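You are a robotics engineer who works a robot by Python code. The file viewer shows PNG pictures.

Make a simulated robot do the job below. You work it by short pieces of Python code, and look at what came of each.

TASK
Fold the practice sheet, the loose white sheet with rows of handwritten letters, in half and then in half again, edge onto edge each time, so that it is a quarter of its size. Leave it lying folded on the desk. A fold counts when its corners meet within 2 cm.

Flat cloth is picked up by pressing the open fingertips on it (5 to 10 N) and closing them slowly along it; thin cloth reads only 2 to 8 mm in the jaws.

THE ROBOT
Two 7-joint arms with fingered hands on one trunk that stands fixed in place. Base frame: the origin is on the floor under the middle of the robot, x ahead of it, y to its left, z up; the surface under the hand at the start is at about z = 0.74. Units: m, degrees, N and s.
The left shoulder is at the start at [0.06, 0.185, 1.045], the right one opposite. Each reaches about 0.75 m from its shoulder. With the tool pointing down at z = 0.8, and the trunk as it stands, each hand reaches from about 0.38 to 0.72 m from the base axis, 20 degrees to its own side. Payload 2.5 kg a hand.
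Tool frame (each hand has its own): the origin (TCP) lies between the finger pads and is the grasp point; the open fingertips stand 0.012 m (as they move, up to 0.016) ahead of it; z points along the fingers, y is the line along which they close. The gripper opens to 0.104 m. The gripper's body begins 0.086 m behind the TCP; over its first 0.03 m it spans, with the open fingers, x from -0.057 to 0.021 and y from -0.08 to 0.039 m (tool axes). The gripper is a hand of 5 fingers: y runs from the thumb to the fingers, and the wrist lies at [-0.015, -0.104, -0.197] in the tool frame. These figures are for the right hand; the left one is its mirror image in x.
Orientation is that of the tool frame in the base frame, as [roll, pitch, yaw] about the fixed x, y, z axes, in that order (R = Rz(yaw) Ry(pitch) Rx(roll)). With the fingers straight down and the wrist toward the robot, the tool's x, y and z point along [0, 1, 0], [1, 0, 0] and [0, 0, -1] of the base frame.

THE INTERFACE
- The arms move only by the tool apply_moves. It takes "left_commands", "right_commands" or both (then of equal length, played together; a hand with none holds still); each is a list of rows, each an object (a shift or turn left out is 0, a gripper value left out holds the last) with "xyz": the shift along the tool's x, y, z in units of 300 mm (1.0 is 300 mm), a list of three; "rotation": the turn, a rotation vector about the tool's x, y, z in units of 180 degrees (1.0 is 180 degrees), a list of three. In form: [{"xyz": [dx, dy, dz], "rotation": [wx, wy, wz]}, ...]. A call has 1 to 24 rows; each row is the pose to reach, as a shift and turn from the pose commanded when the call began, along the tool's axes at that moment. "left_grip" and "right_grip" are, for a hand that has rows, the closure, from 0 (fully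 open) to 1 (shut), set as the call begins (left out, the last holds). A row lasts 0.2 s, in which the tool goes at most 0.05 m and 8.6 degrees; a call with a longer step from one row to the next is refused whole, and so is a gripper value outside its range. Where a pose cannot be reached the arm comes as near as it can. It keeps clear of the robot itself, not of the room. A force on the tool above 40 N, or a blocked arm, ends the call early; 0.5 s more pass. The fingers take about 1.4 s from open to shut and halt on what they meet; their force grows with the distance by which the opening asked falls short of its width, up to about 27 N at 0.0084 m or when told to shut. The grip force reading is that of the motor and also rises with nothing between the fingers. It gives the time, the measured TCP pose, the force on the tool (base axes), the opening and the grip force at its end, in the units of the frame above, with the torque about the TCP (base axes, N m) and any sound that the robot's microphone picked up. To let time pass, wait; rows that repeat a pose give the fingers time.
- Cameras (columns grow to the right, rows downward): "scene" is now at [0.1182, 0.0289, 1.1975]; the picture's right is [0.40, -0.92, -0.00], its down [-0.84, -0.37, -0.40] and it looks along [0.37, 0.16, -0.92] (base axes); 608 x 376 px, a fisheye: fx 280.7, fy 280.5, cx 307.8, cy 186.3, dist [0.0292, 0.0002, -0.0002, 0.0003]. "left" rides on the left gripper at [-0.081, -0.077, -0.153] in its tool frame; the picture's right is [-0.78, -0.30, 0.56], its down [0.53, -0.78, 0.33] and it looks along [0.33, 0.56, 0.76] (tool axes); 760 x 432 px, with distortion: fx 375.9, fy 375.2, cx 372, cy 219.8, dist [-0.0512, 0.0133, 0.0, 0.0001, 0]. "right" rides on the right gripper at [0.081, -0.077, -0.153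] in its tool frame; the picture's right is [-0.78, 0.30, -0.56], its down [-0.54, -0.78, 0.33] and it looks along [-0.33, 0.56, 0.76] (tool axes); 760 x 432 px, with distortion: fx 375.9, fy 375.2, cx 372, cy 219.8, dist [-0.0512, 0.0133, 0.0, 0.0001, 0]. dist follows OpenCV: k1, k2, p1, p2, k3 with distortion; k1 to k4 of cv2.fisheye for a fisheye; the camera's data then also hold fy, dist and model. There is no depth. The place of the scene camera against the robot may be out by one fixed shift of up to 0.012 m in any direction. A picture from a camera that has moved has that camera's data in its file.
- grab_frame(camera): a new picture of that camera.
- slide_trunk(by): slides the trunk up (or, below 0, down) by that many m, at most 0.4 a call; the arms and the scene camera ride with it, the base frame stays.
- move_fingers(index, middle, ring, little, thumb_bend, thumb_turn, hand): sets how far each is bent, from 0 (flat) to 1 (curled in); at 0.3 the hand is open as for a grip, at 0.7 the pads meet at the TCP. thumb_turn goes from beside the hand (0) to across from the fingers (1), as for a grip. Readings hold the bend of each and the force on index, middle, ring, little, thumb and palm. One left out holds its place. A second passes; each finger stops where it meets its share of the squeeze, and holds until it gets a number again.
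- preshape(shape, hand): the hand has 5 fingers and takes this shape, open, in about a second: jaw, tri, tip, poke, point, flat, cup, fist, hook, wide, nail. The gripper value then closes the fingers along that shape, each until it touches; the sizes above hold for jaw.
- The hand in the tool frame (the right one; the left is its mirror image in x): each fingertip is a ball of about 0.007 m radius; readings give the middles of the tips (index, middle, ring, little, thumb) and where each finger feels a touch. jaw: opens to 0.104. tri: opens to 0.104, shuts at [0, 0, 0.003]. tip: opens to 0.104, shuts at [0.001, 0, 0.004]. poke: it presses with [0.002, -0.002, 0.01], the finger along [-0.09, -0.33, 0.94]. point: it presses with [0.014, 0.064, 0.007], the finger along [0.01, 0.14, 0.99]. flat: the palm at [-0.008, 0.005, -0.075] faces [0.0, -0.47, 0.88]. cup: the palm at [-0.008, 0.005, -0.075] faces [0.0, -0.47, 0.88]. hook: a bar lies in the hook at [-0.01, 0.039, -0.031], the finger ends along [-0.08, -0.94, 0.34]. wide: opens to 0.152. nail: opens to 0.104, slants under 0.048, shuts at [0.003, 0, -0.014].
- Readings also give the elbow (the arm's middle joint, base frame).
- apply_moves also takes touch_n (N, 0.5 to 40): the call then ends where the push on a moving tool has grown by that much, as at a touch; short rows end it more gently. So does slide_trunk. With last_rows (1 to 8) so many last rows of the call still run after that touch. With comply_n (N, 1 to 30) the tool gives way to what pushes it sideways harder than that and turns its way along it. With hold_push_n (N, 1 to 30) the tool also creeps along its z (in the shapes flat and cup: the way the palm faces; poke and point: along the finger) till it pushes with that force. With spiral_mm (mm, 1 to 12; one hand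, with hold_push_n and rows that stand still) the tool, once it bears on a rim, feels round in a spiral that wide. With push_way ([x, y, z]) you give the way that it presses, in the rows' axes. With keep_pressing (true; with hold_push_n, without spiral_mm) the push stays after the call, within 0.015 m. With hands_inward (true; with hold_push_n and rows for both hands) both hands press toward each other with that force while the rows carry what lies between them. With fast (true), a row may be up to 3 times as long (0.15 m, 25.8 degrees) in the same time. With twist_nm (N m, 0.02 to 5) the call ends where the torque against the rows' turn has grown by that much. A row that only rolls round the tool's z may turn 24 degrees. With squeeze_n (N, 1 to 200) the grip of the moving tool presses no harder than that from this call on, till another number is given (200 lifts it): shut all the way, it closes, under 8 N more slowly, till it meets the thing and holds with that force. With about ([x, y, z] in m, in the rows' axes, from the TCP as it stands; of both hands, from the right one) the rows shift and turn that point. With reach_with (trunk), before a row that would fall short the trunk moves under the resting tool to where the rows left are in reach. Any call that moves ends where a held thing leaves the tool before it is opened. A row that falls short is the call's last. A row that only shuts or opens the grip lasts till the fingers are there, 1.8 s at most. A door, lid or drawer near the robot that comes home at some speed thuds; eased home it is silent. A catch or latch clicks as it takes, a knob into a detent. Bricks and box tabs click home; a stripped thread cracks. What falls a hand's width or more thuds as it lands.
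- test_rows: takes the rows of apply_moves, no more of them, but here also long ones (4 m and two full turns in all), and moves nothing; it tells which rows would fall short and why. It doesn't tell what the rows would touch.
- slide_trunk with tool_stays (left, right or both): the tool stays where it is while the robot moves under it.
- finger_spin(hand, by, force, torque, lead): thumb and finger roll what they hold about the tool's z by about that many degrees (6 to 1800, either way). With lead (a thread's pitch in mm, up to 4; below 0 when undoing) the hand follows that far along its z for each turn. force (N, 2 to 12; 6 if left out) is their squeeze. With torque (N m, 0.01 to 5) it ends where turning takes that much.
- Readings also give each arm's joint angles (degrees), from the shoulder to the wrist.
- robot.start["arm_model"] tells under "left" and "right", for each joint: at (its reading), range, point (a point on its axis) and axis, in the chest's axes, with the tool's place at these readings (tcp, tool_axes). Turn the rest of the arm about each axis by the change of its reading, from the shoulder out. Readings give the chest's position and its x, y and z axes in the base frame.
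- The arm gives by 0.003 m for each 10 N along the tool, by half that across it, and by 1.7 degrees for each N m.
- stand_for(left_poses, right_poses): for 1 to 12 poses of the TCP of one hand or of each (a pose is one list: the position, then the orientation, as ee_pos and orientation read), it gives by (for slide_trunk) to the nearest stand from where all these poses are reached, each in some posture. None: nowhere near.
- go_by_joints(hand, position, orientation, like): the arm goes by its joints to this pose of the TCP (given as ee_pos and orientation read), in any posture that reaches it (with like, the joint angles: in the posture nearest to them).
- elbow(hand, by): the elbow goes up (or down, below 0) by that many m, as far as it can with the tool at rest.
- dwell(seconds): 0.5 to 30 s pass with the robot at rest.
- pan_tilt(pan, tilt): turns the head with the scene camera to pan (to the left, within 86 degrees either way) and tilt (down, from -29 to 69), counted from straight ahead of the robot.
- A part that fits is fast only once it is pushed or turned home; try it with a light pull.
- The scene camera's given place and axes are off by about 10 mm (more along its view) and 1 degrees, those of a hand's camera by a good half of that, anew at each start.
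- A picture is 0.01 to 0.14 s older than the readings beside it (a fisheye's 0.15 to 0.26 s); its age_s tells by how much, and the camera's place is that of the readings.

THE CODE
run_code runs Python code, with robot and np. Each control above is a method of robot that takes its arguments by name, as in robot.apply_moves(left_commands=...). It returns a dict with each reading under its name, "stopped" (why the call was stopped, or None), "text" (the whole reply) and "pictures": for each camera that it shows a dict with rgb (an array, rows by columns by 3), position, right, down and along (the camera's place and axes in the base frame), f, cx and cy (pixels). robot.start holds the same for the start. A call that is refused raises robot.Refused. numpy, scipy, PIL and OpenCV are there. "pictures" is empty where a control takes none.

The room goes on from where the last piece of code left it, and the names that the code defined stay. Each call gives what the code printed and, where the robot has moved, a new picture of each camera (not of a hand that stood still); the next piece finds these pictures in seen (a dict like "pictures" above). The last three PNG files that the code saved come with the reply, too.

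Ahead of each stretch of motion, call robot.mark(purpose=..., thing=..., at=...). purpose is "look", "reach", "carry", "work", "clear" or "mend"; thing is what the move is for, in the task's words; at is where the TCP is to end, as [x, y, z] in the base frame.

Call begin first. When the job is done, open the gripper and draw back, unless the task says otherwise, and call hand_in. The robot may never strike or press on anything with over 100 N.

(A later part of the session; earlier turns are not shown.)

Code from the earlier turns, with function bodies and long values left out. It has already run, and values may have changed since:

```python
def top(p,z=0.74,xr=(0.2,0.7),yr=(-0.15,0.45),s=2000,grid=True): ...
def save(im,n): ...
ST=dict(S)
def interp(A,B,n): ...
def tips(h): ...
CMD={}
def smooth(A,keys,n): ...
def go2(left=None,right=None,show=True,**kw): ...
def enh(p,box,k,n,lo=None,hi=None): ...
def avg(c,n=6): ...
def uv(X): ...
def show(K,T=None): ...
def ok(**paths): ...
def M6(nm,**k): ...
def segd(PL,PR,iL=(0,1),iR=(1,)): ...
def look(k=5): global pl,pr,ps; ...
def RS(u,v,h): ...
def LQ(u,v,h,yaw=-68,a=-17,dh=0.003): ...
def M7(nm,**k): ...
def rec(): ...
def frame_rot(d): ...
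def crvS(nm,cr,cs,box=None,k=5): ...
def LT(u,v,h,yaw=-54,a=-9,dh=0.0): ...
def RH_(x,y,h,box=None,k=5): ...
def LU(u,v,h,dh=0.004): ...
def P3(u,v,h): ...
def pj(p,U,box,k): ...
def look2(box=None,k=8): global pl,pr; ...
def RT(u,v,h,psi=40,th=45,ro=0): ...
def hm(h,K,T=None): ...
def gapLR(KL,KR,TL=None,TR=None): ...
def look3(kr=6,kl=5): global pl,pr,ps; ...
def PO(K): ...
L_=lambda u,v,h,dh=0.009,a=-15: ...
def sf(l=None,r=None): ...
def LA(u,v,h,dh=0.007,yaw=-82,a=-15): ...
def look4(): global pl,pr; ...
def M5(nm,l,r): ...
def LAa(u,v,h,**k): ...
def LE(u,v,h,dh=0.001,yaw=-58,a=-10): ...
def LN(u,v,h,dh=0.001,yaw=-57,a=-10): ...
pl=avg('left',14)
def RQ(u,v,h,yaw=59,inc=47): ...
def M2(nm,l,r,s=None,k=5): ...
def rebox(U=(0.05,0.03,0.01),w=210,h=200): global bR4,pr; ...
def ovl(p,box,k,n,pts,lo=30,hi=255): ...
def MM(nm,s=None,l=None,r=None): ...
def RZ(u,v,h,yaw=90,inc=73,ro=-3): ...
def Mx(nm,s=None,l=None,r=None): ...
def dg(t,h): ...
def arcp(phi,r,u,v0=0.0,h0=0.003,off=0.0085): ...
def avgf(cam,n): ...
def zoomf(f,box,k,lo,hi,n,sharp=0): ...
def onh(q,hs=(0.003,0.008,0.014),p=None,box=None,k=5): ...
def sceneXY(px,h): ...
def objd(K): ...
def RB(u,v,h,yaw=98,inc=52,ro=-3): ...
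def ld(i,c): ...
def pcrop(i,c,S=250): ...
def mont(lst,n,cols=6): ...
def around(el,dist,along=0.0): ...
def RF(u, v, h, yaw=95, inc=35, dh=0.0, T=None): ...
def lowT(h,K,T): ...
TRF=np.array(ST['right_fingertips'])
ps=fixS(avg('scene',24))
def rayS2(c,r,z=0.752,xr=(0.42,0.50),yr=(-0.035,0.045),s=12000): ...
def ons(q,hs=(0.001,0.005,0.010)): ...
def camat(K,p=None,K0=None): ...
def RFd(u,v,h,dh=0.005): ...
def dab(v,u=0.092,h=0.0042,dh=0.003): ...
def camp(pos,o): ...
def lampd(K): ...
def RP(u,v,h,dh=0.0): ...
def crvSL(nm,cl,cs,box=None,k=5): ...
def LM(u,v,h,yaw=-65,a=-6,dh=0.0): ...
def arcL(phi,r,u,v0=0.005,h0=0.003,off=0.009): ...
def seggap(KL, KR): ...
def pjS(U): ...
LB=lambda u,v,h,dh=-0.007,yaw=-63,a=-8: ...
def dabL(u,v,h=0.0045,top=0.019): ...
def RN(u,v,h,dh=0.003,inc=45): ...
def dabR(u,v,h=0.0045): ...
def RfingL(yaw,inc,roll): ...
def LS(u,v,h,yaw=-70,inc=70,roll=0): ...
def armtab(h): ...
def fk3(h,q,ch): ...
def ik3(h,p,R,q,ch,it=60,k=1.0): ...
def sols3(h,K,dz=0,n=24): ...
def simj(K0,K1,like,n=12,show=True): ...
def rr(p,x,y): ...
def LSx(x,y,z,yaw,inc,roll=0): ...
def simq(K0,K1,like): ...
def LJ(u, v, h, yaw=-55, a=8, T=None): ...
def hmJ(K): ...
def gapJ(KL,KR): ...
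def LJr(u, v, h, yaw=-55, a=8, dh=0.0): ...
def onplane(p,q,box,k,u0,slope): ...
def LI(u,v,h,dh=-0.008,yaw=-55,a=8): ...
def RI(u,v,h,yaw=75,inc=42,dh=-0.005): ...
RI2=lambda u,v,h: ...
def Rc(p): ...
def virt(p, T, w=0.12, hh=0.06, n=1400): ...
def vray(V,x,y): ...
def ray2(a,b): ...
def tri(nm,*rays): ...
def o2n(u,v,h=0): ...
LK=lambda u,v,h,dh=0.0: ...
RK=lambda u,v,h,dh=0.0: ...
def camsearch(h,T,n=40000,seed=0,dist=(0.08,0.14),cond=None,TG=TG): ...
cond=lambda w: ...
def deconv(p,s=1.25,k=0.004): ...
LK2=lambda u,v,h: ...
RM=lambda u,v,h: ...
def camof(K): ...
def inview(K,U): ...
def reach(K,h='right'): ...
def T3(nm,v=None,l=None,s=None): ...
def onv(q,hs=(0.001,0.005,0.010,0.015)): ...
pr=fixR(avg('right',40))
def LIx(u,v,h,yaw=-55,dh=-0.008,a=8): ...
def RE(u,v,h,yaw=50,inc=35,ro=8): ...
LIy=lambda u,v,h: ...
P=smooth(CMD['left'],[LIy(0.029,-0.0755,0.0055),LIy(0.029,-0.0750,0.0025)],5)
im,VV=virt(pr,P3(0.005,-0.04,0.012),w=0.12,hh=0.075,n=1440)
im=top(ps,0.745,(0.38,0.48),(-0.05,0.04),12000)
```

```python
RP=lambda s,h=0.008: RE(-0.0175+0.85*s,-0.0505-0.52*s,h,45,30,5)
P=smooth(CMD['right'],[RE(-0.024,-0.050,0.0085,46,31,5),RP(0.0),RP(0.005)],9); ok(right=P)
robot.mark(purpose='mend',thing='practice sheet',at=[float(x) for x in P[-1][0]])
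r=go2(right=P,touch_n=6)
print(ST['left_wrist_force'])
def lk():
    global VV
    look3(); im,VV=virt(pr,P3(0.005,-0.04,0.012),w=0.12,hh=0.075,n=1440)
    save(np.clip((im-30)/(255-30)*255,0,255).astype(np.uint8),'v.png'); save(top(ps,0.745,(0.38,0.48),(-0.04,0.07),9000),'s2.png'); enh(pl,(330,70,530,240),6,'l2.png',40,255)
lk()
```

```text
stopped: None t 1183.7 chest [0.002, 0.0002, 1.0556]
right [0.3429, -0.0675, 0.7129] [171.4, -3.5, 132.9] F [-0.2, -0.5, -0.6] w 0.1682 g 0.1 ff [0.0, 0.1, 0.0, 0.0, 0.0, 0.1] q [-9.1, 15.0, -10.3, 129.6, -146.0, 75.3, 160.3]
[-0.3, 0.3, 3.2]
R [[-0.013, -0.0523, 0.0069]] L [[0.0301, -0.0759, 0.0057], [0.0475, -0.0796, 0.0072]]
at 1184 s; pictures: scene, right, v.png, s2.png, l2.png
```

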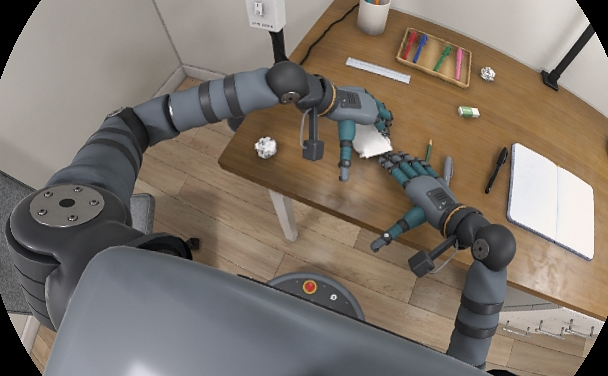

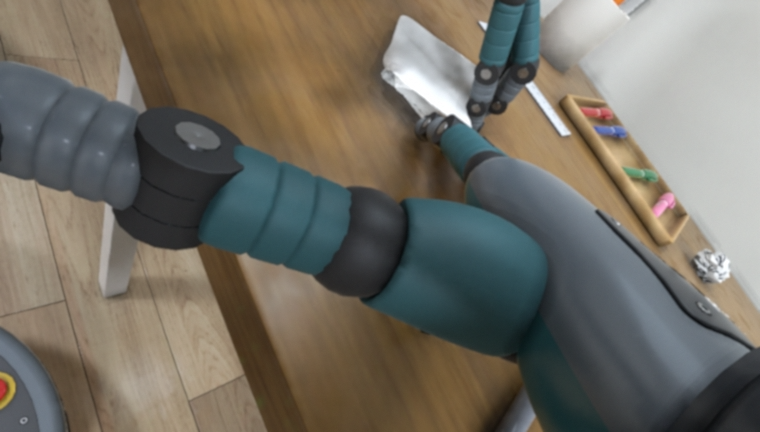

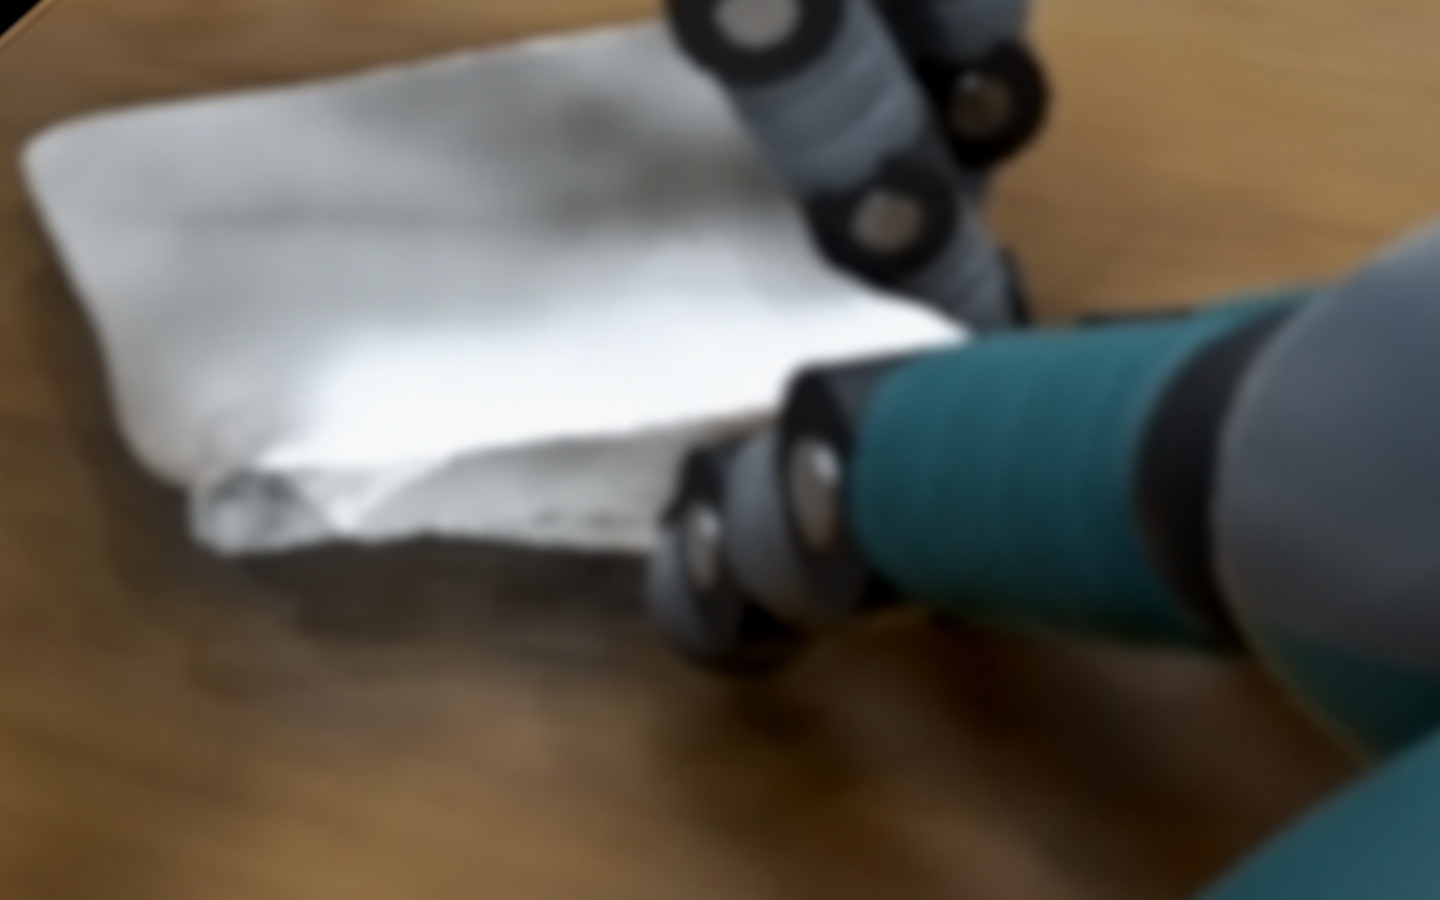

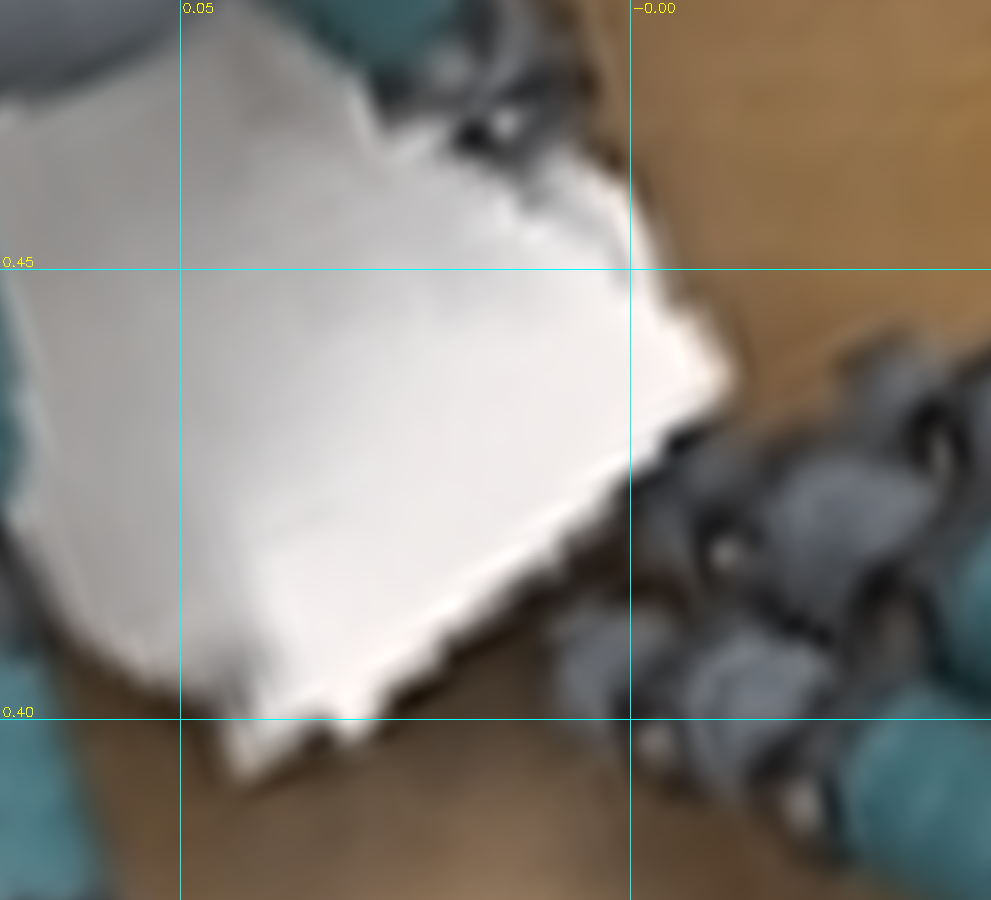

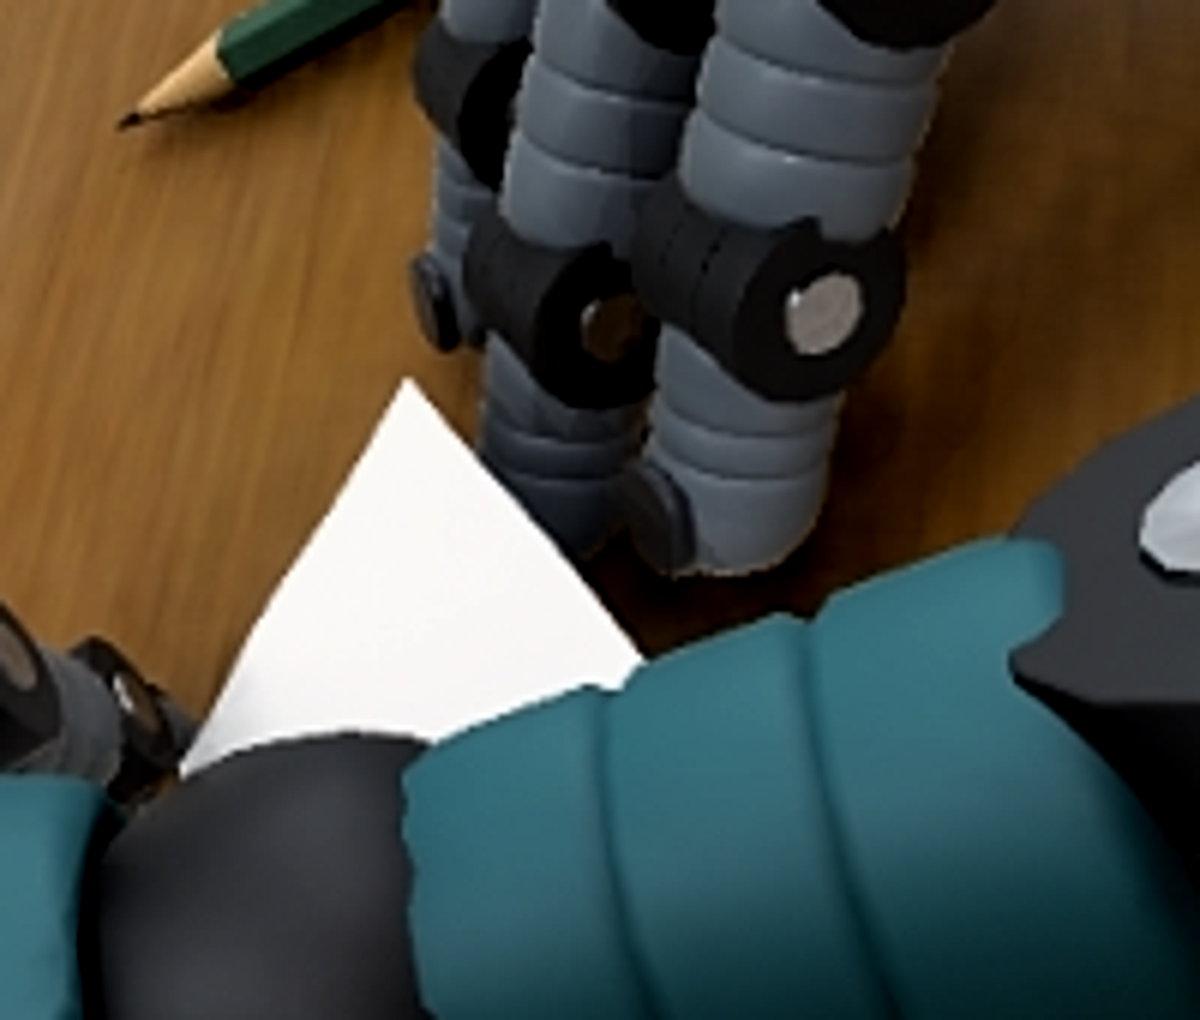

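```python
P=interp(CMD['right'],RP(0.012,0.0085),4); ok(right=P)
robot.mark(purpose='mend',thing='practice sheet',at=[float(x) for x in P[-1][0]])
r=go2(right=P,touch_n=6)
print(ST['left_wrist_force'])
lk()
```

```text
stopped: None t 1185.0 chest [0.0022, 0.0002, 1.0556]
right [0.3502, -0.0661, 0.7135] [171.5, -3.5, 132.9] F [-0.3, -1.0, 0.6] w 0.1682 g 0.0 ff [0.0, 0.0, 0.1, 0.0, 0.0, 0.0] q [-7.5, 14.5, -10.6, 128.5, -146.1, 75.9, 160.4]
[0.2, 0.6, 3.2]
R [[-0.0073, -0.057, 0.0073]] L [[0.0302, -0.0759, 0.0062], [0.0483, -0.0807, 0.0066]]
at 1186 s; pictures: scene, right, v.png, s2.png, l2.png
```

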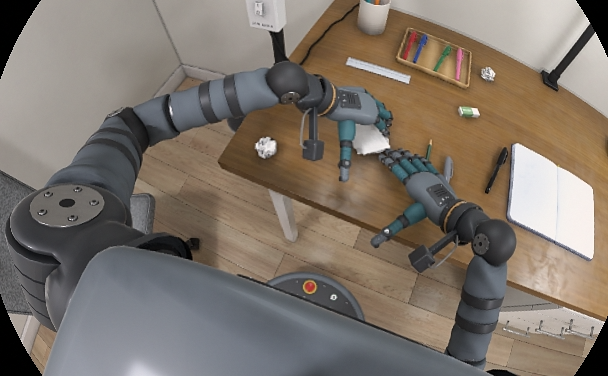

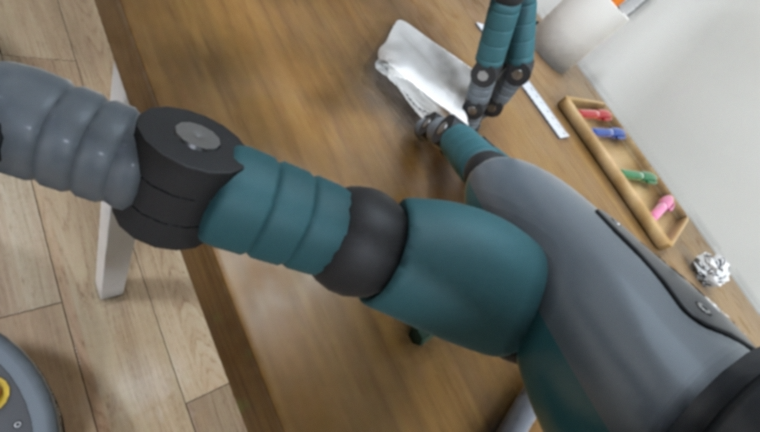

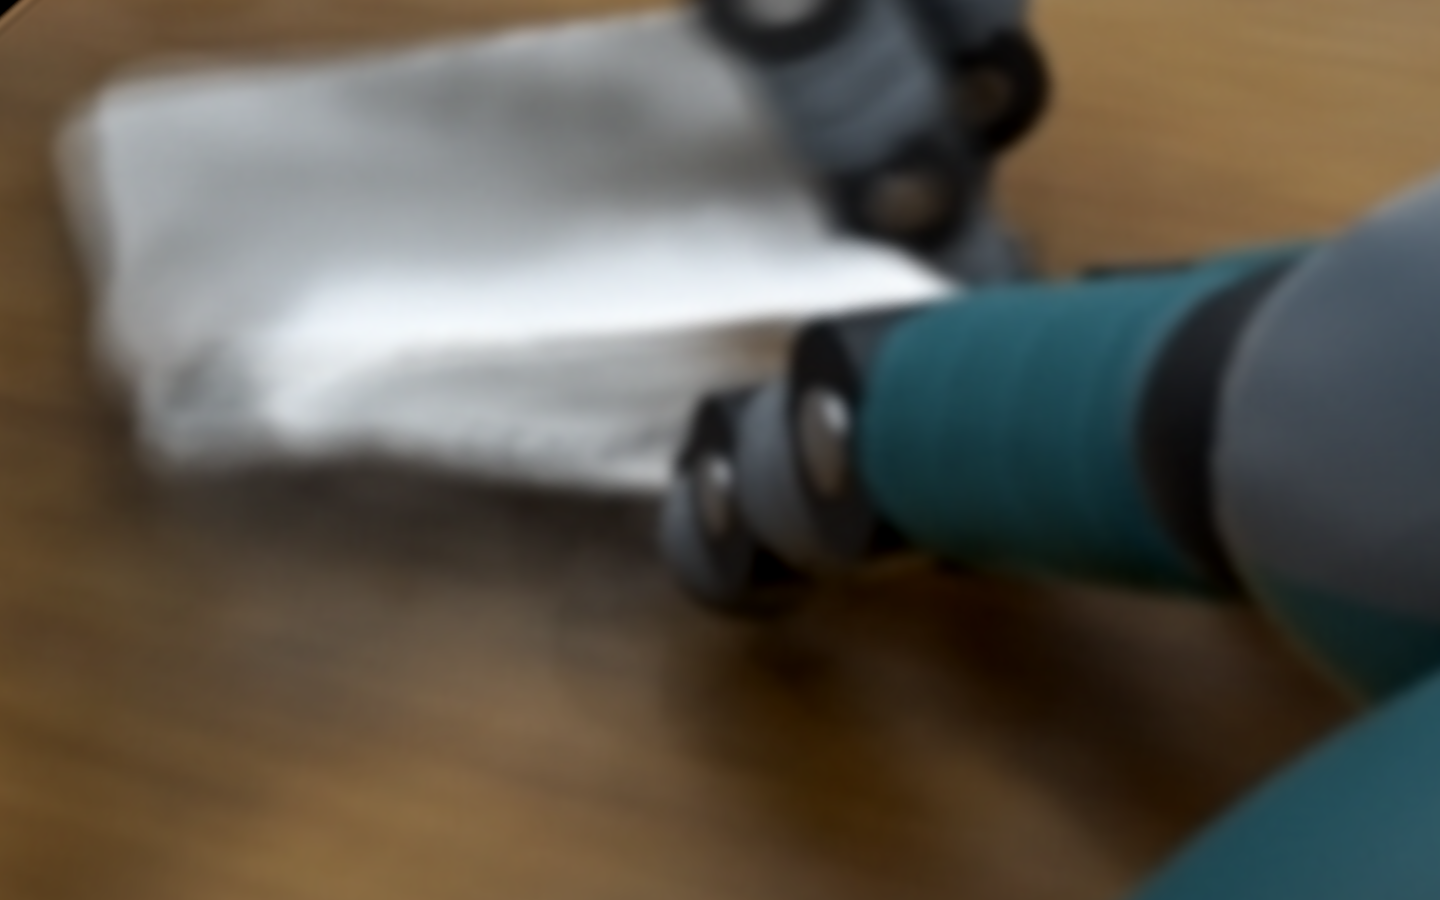

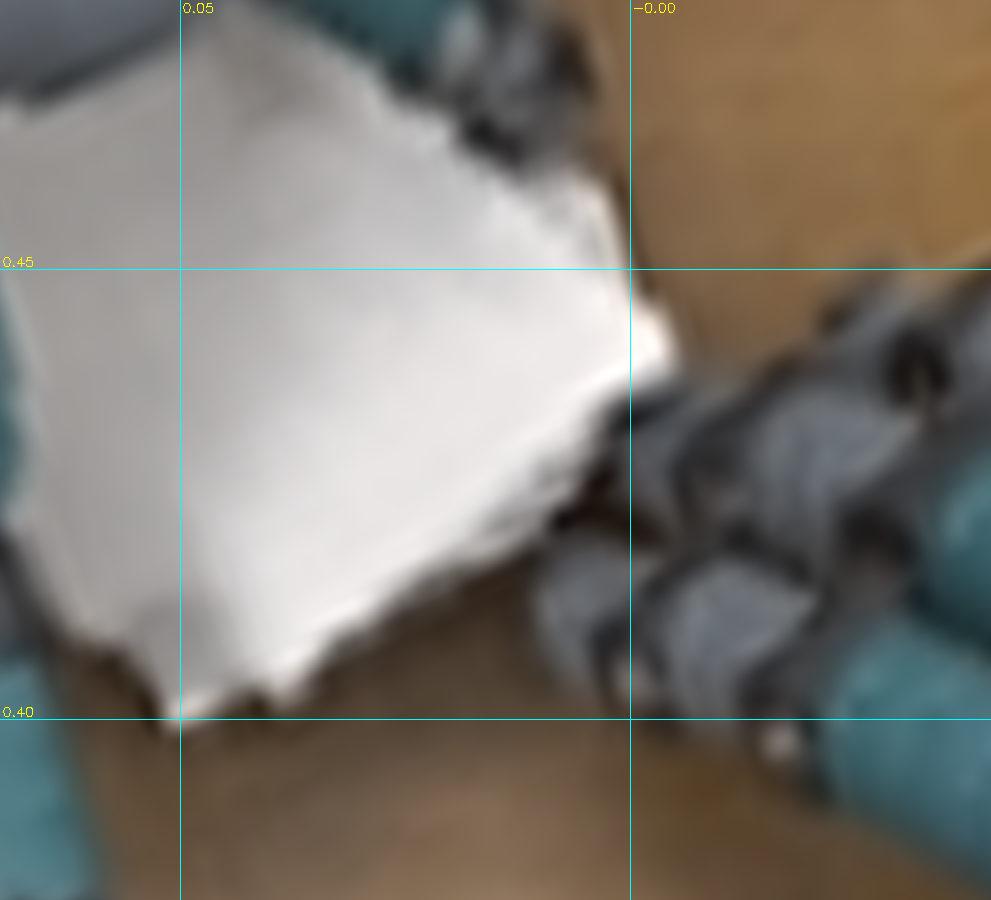

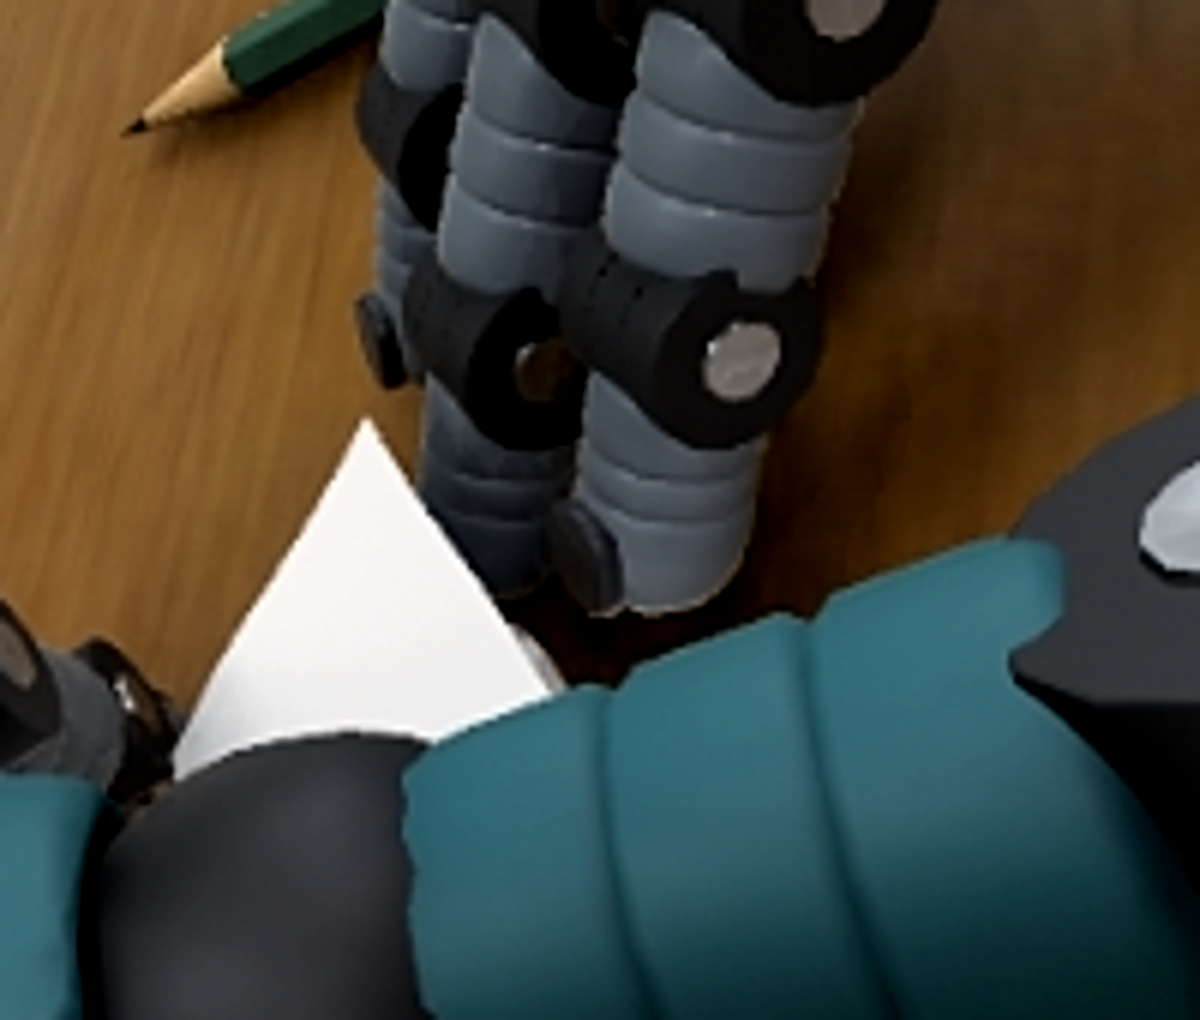

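```python
lk(); save(top(ps,0.745,(0.39,0.475),(-0.03,0.06),12000),'s2.png'); enh(pr,(370,10,530,150),8,'l2.png',30,255)
```

```text
R [[-0.0073, -0.057, 0.0073]] L [[0.0302, -0.0759, 0.0062], [0.0483, -0.0807, 0.0066]]
at 1186 s; pictures: v.png, s2.png, l2.png
```

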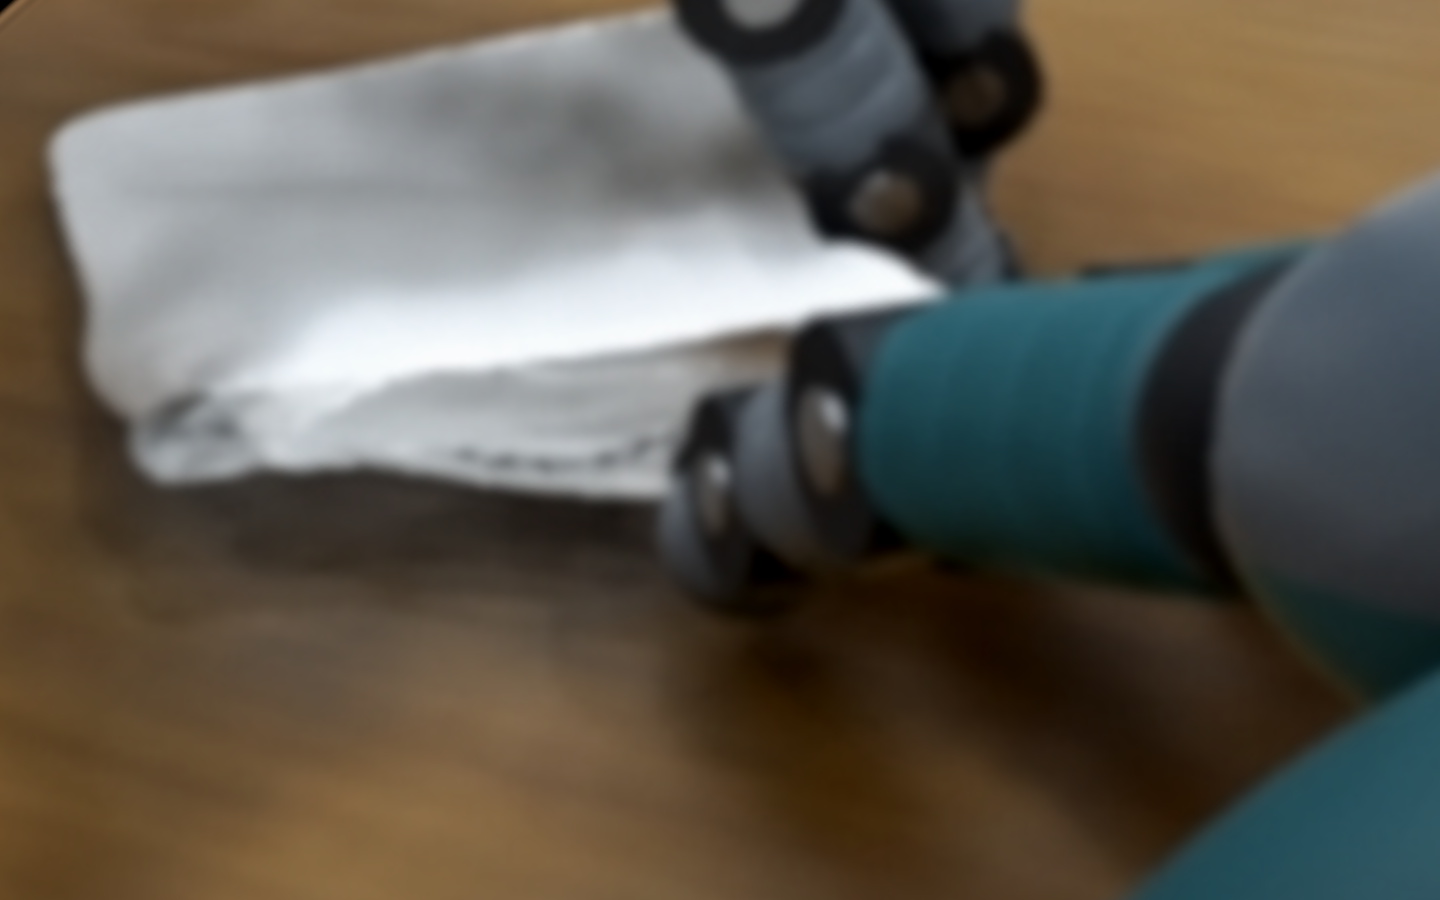

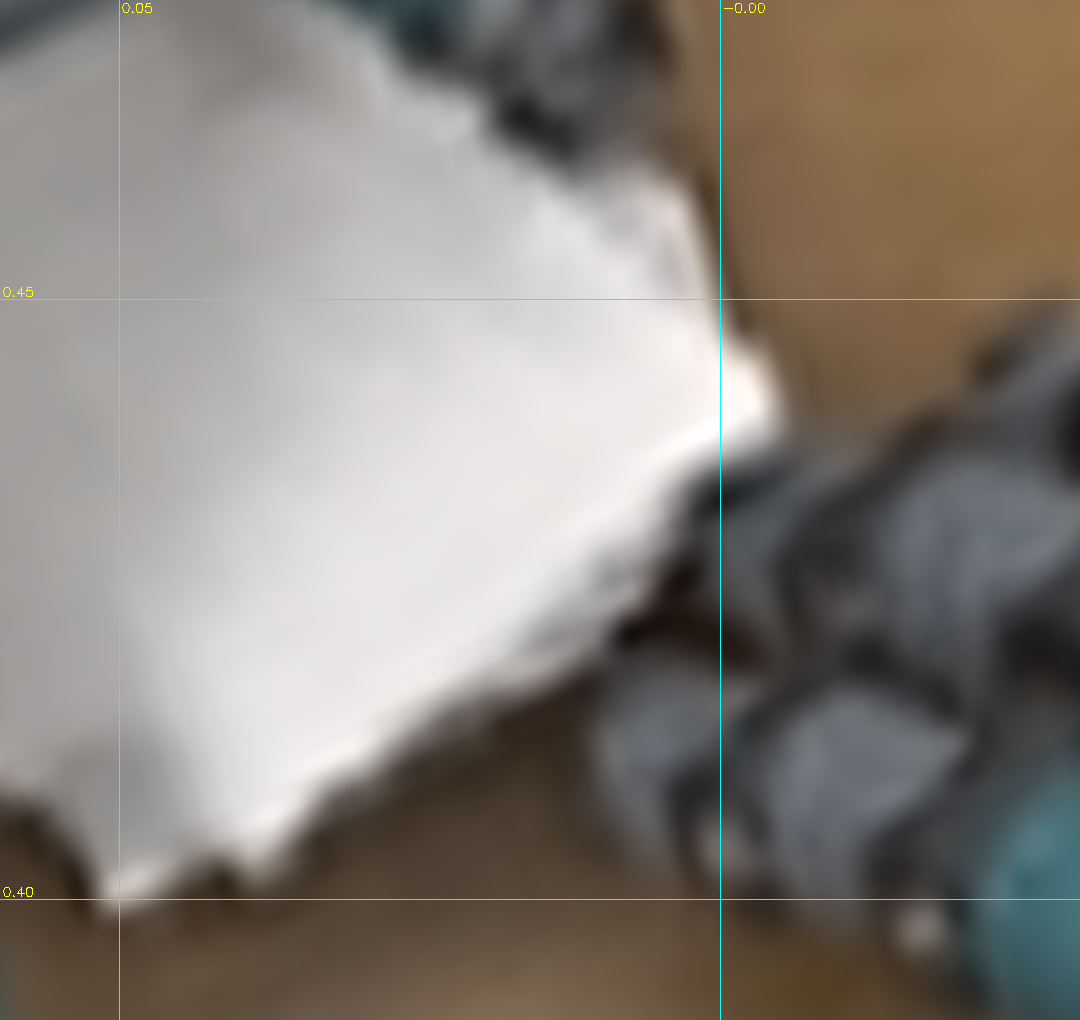

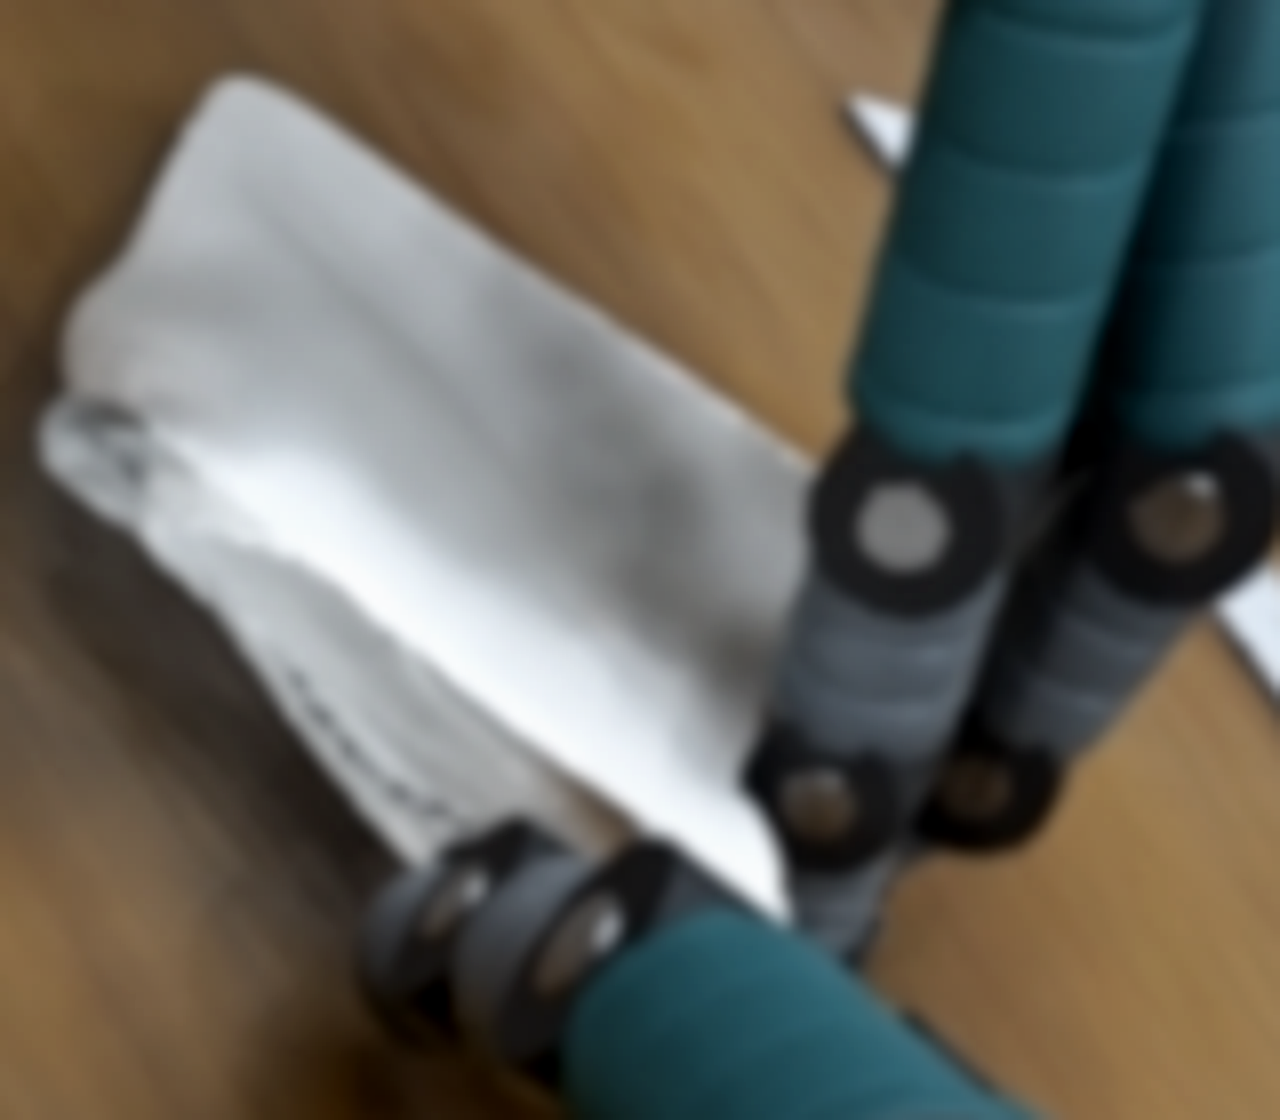

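```python
K1=RE(-0.0022,-0.0562,0.0085,47,30,5)
P=interp(CMD['right'],K1,4)+[K1]*2; ok(right=P)
robot.mark(purpose='mend',thing='practice sheet',at=[float(x) for x in K1[0]])
r=go2(right=P,touch_n=6)
print(ST['left_wrist_force'])
avg('right',6)
lk(); save(top(ps,0.745,(0.39,0.475),(-0.03,0.06),12000),'s2.png')
```

```text
stopped: None t 1188.0 chest [0.0019, 0.0002, 1.0556]
right [0.3545, -0.0646, 0.7131] [171.6, -3.7, 134.7] F [0.0, 0.2, -0.1] w 0.1682 g 0.1 ff [0.0, 0.0, 0.0, 0.0, 0.0, 0.0] q [-5.4, 14.9, -10.7, 126.5, -144.0, 76.4, 159.1]
[-0.6, 0.6, 4.1]
R [[-0.0025, -0.0563, 0.0067]] L [[0.0329, -0.0734, 0.0056], [0.0475, -0.081, 0.0082]]
at 1188 s; pictures: scene, right, v.png, l2.png, s2.png
```

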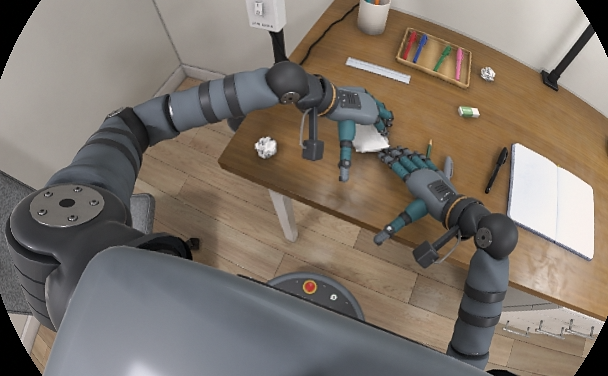

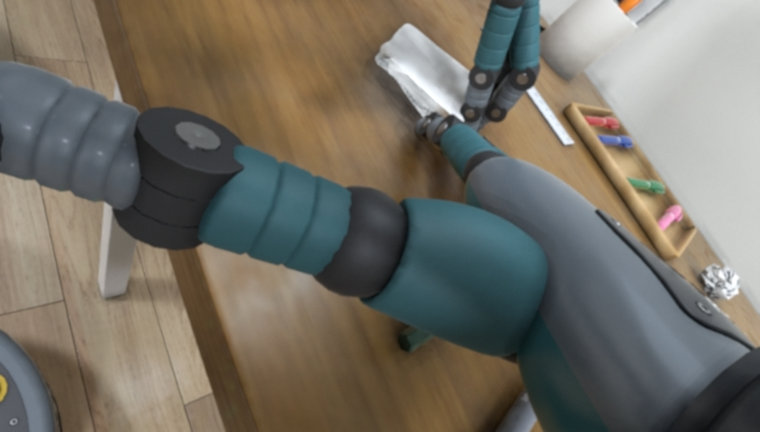

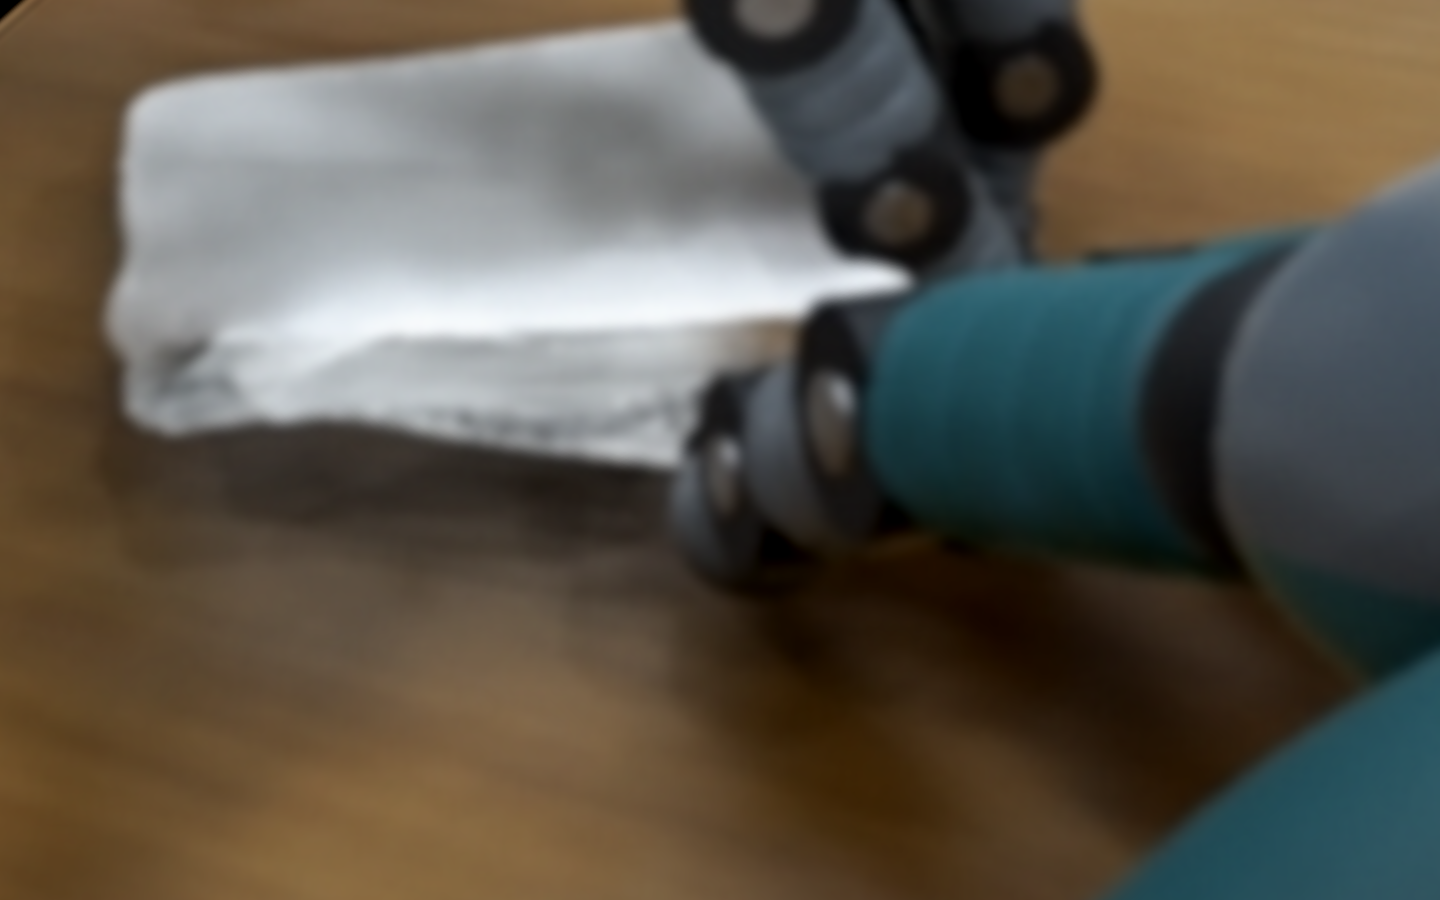

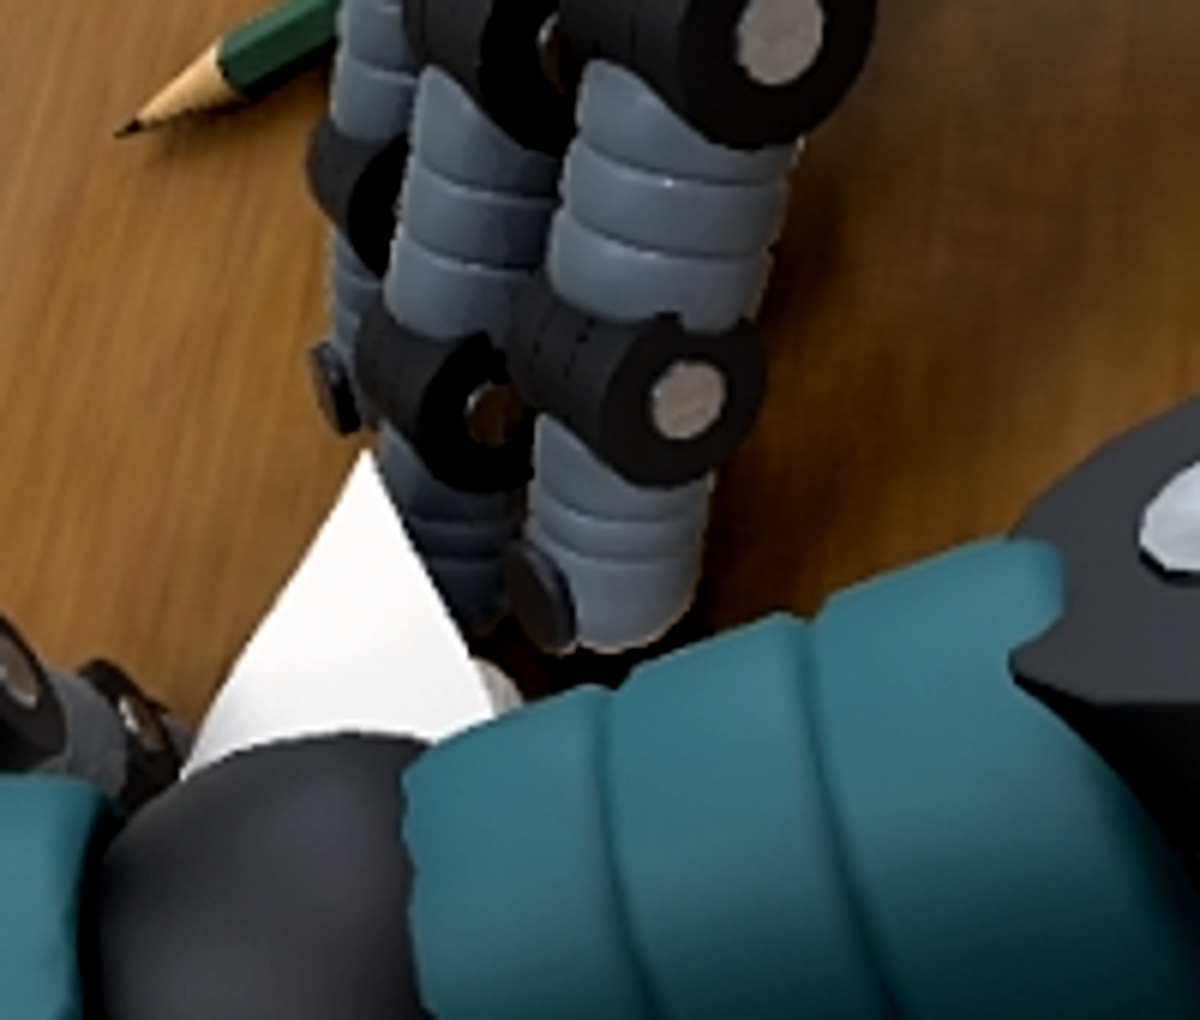

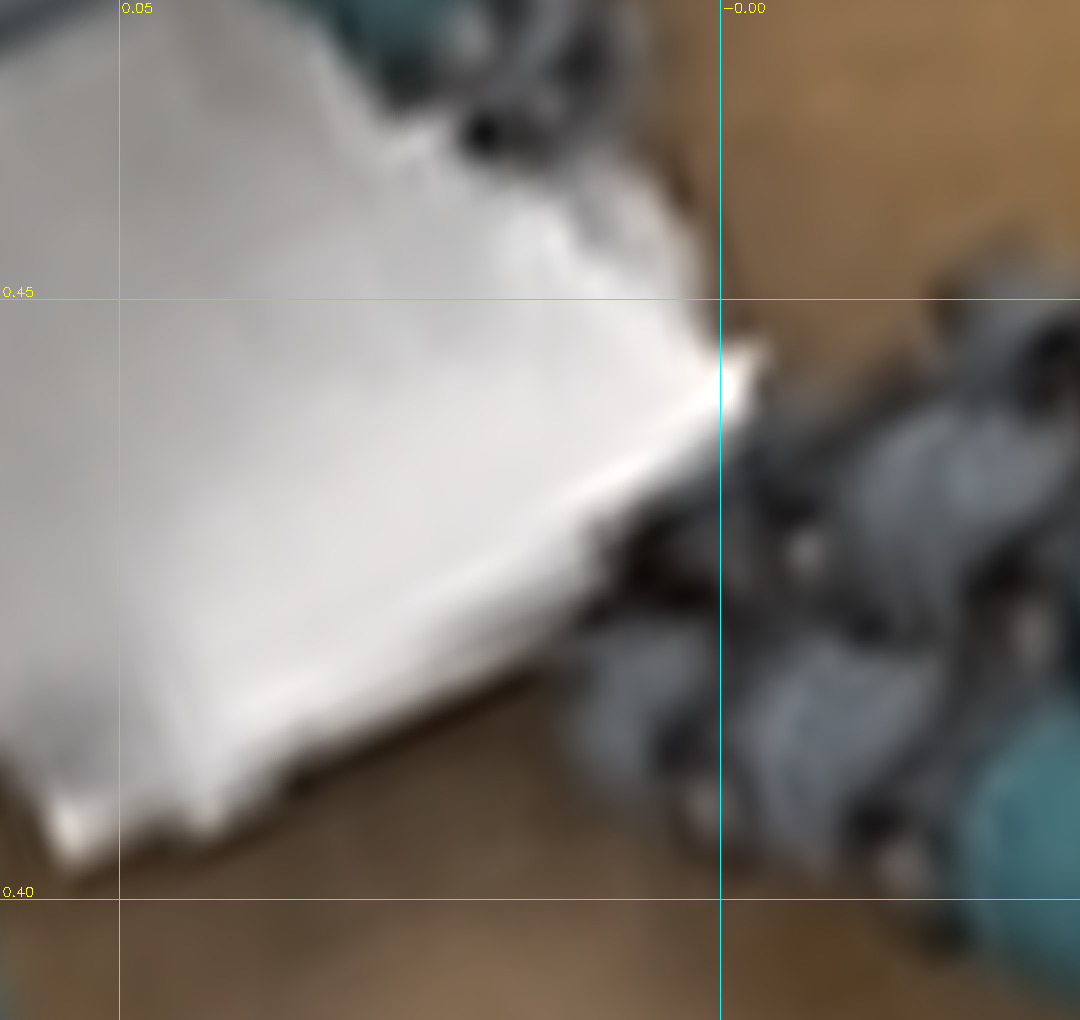

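```python
P=smooth(CMD['right'],[RE(-0.018,-0.060,0.011,50,31,5),RE(-0.022,-0.085,0.018,62,34,5),RE(-0.005,-0.112,0.020,80,38,6)],14); ok(right=P)
print(min(gapJ(CMD['left'],K) for K in P))
robot.mark(purpose='clear',thing='practice sheet',at=[float(x) for x in P[-1][0]])
r=go2(right=P)
avg('right',8)
rebox((0.02,-0.05,0.012),200,160); look3()
im,VV=virt(pr,P3(0.012,-0.05,0.012),w=0.10,hh=0.065,n=1440)
save(np.clip((im-30)/(255-30)*255,0,255).astype(np.uint8),'v.png'); save(top(ps,0.745,(0.39,0.475),(-0.03,0.06),12000),'s2.png'); enh(pl,(330,70,530,240),6,'l2.png',40,255)
```

```text
0.0257
stopped: None t 1191.2 chest [0.003, 0.0004, 1.054]
right [0.4413, -0.1403, 0.7395] [179.8, -4.0, 166.5] F [1.2, 0.2, -0.5] w 0.1682 g 0.0 ff [0.1, 0.1, 0.1, 0.0, 0.0, 0.0] q [31.1, 25.2, -14.5, 88.3, -113.9, 95.6, 127.0]
(303, 0, 503, 160)
R [[-0.0049, -0.1124, 0.0181]] L [[0.0327, -0.0736, 0.0056], [0.0467, -0.0801, 0.0065]]
at 1191 s; pictures: scene, right, v.png, s2.png, l2.png
```

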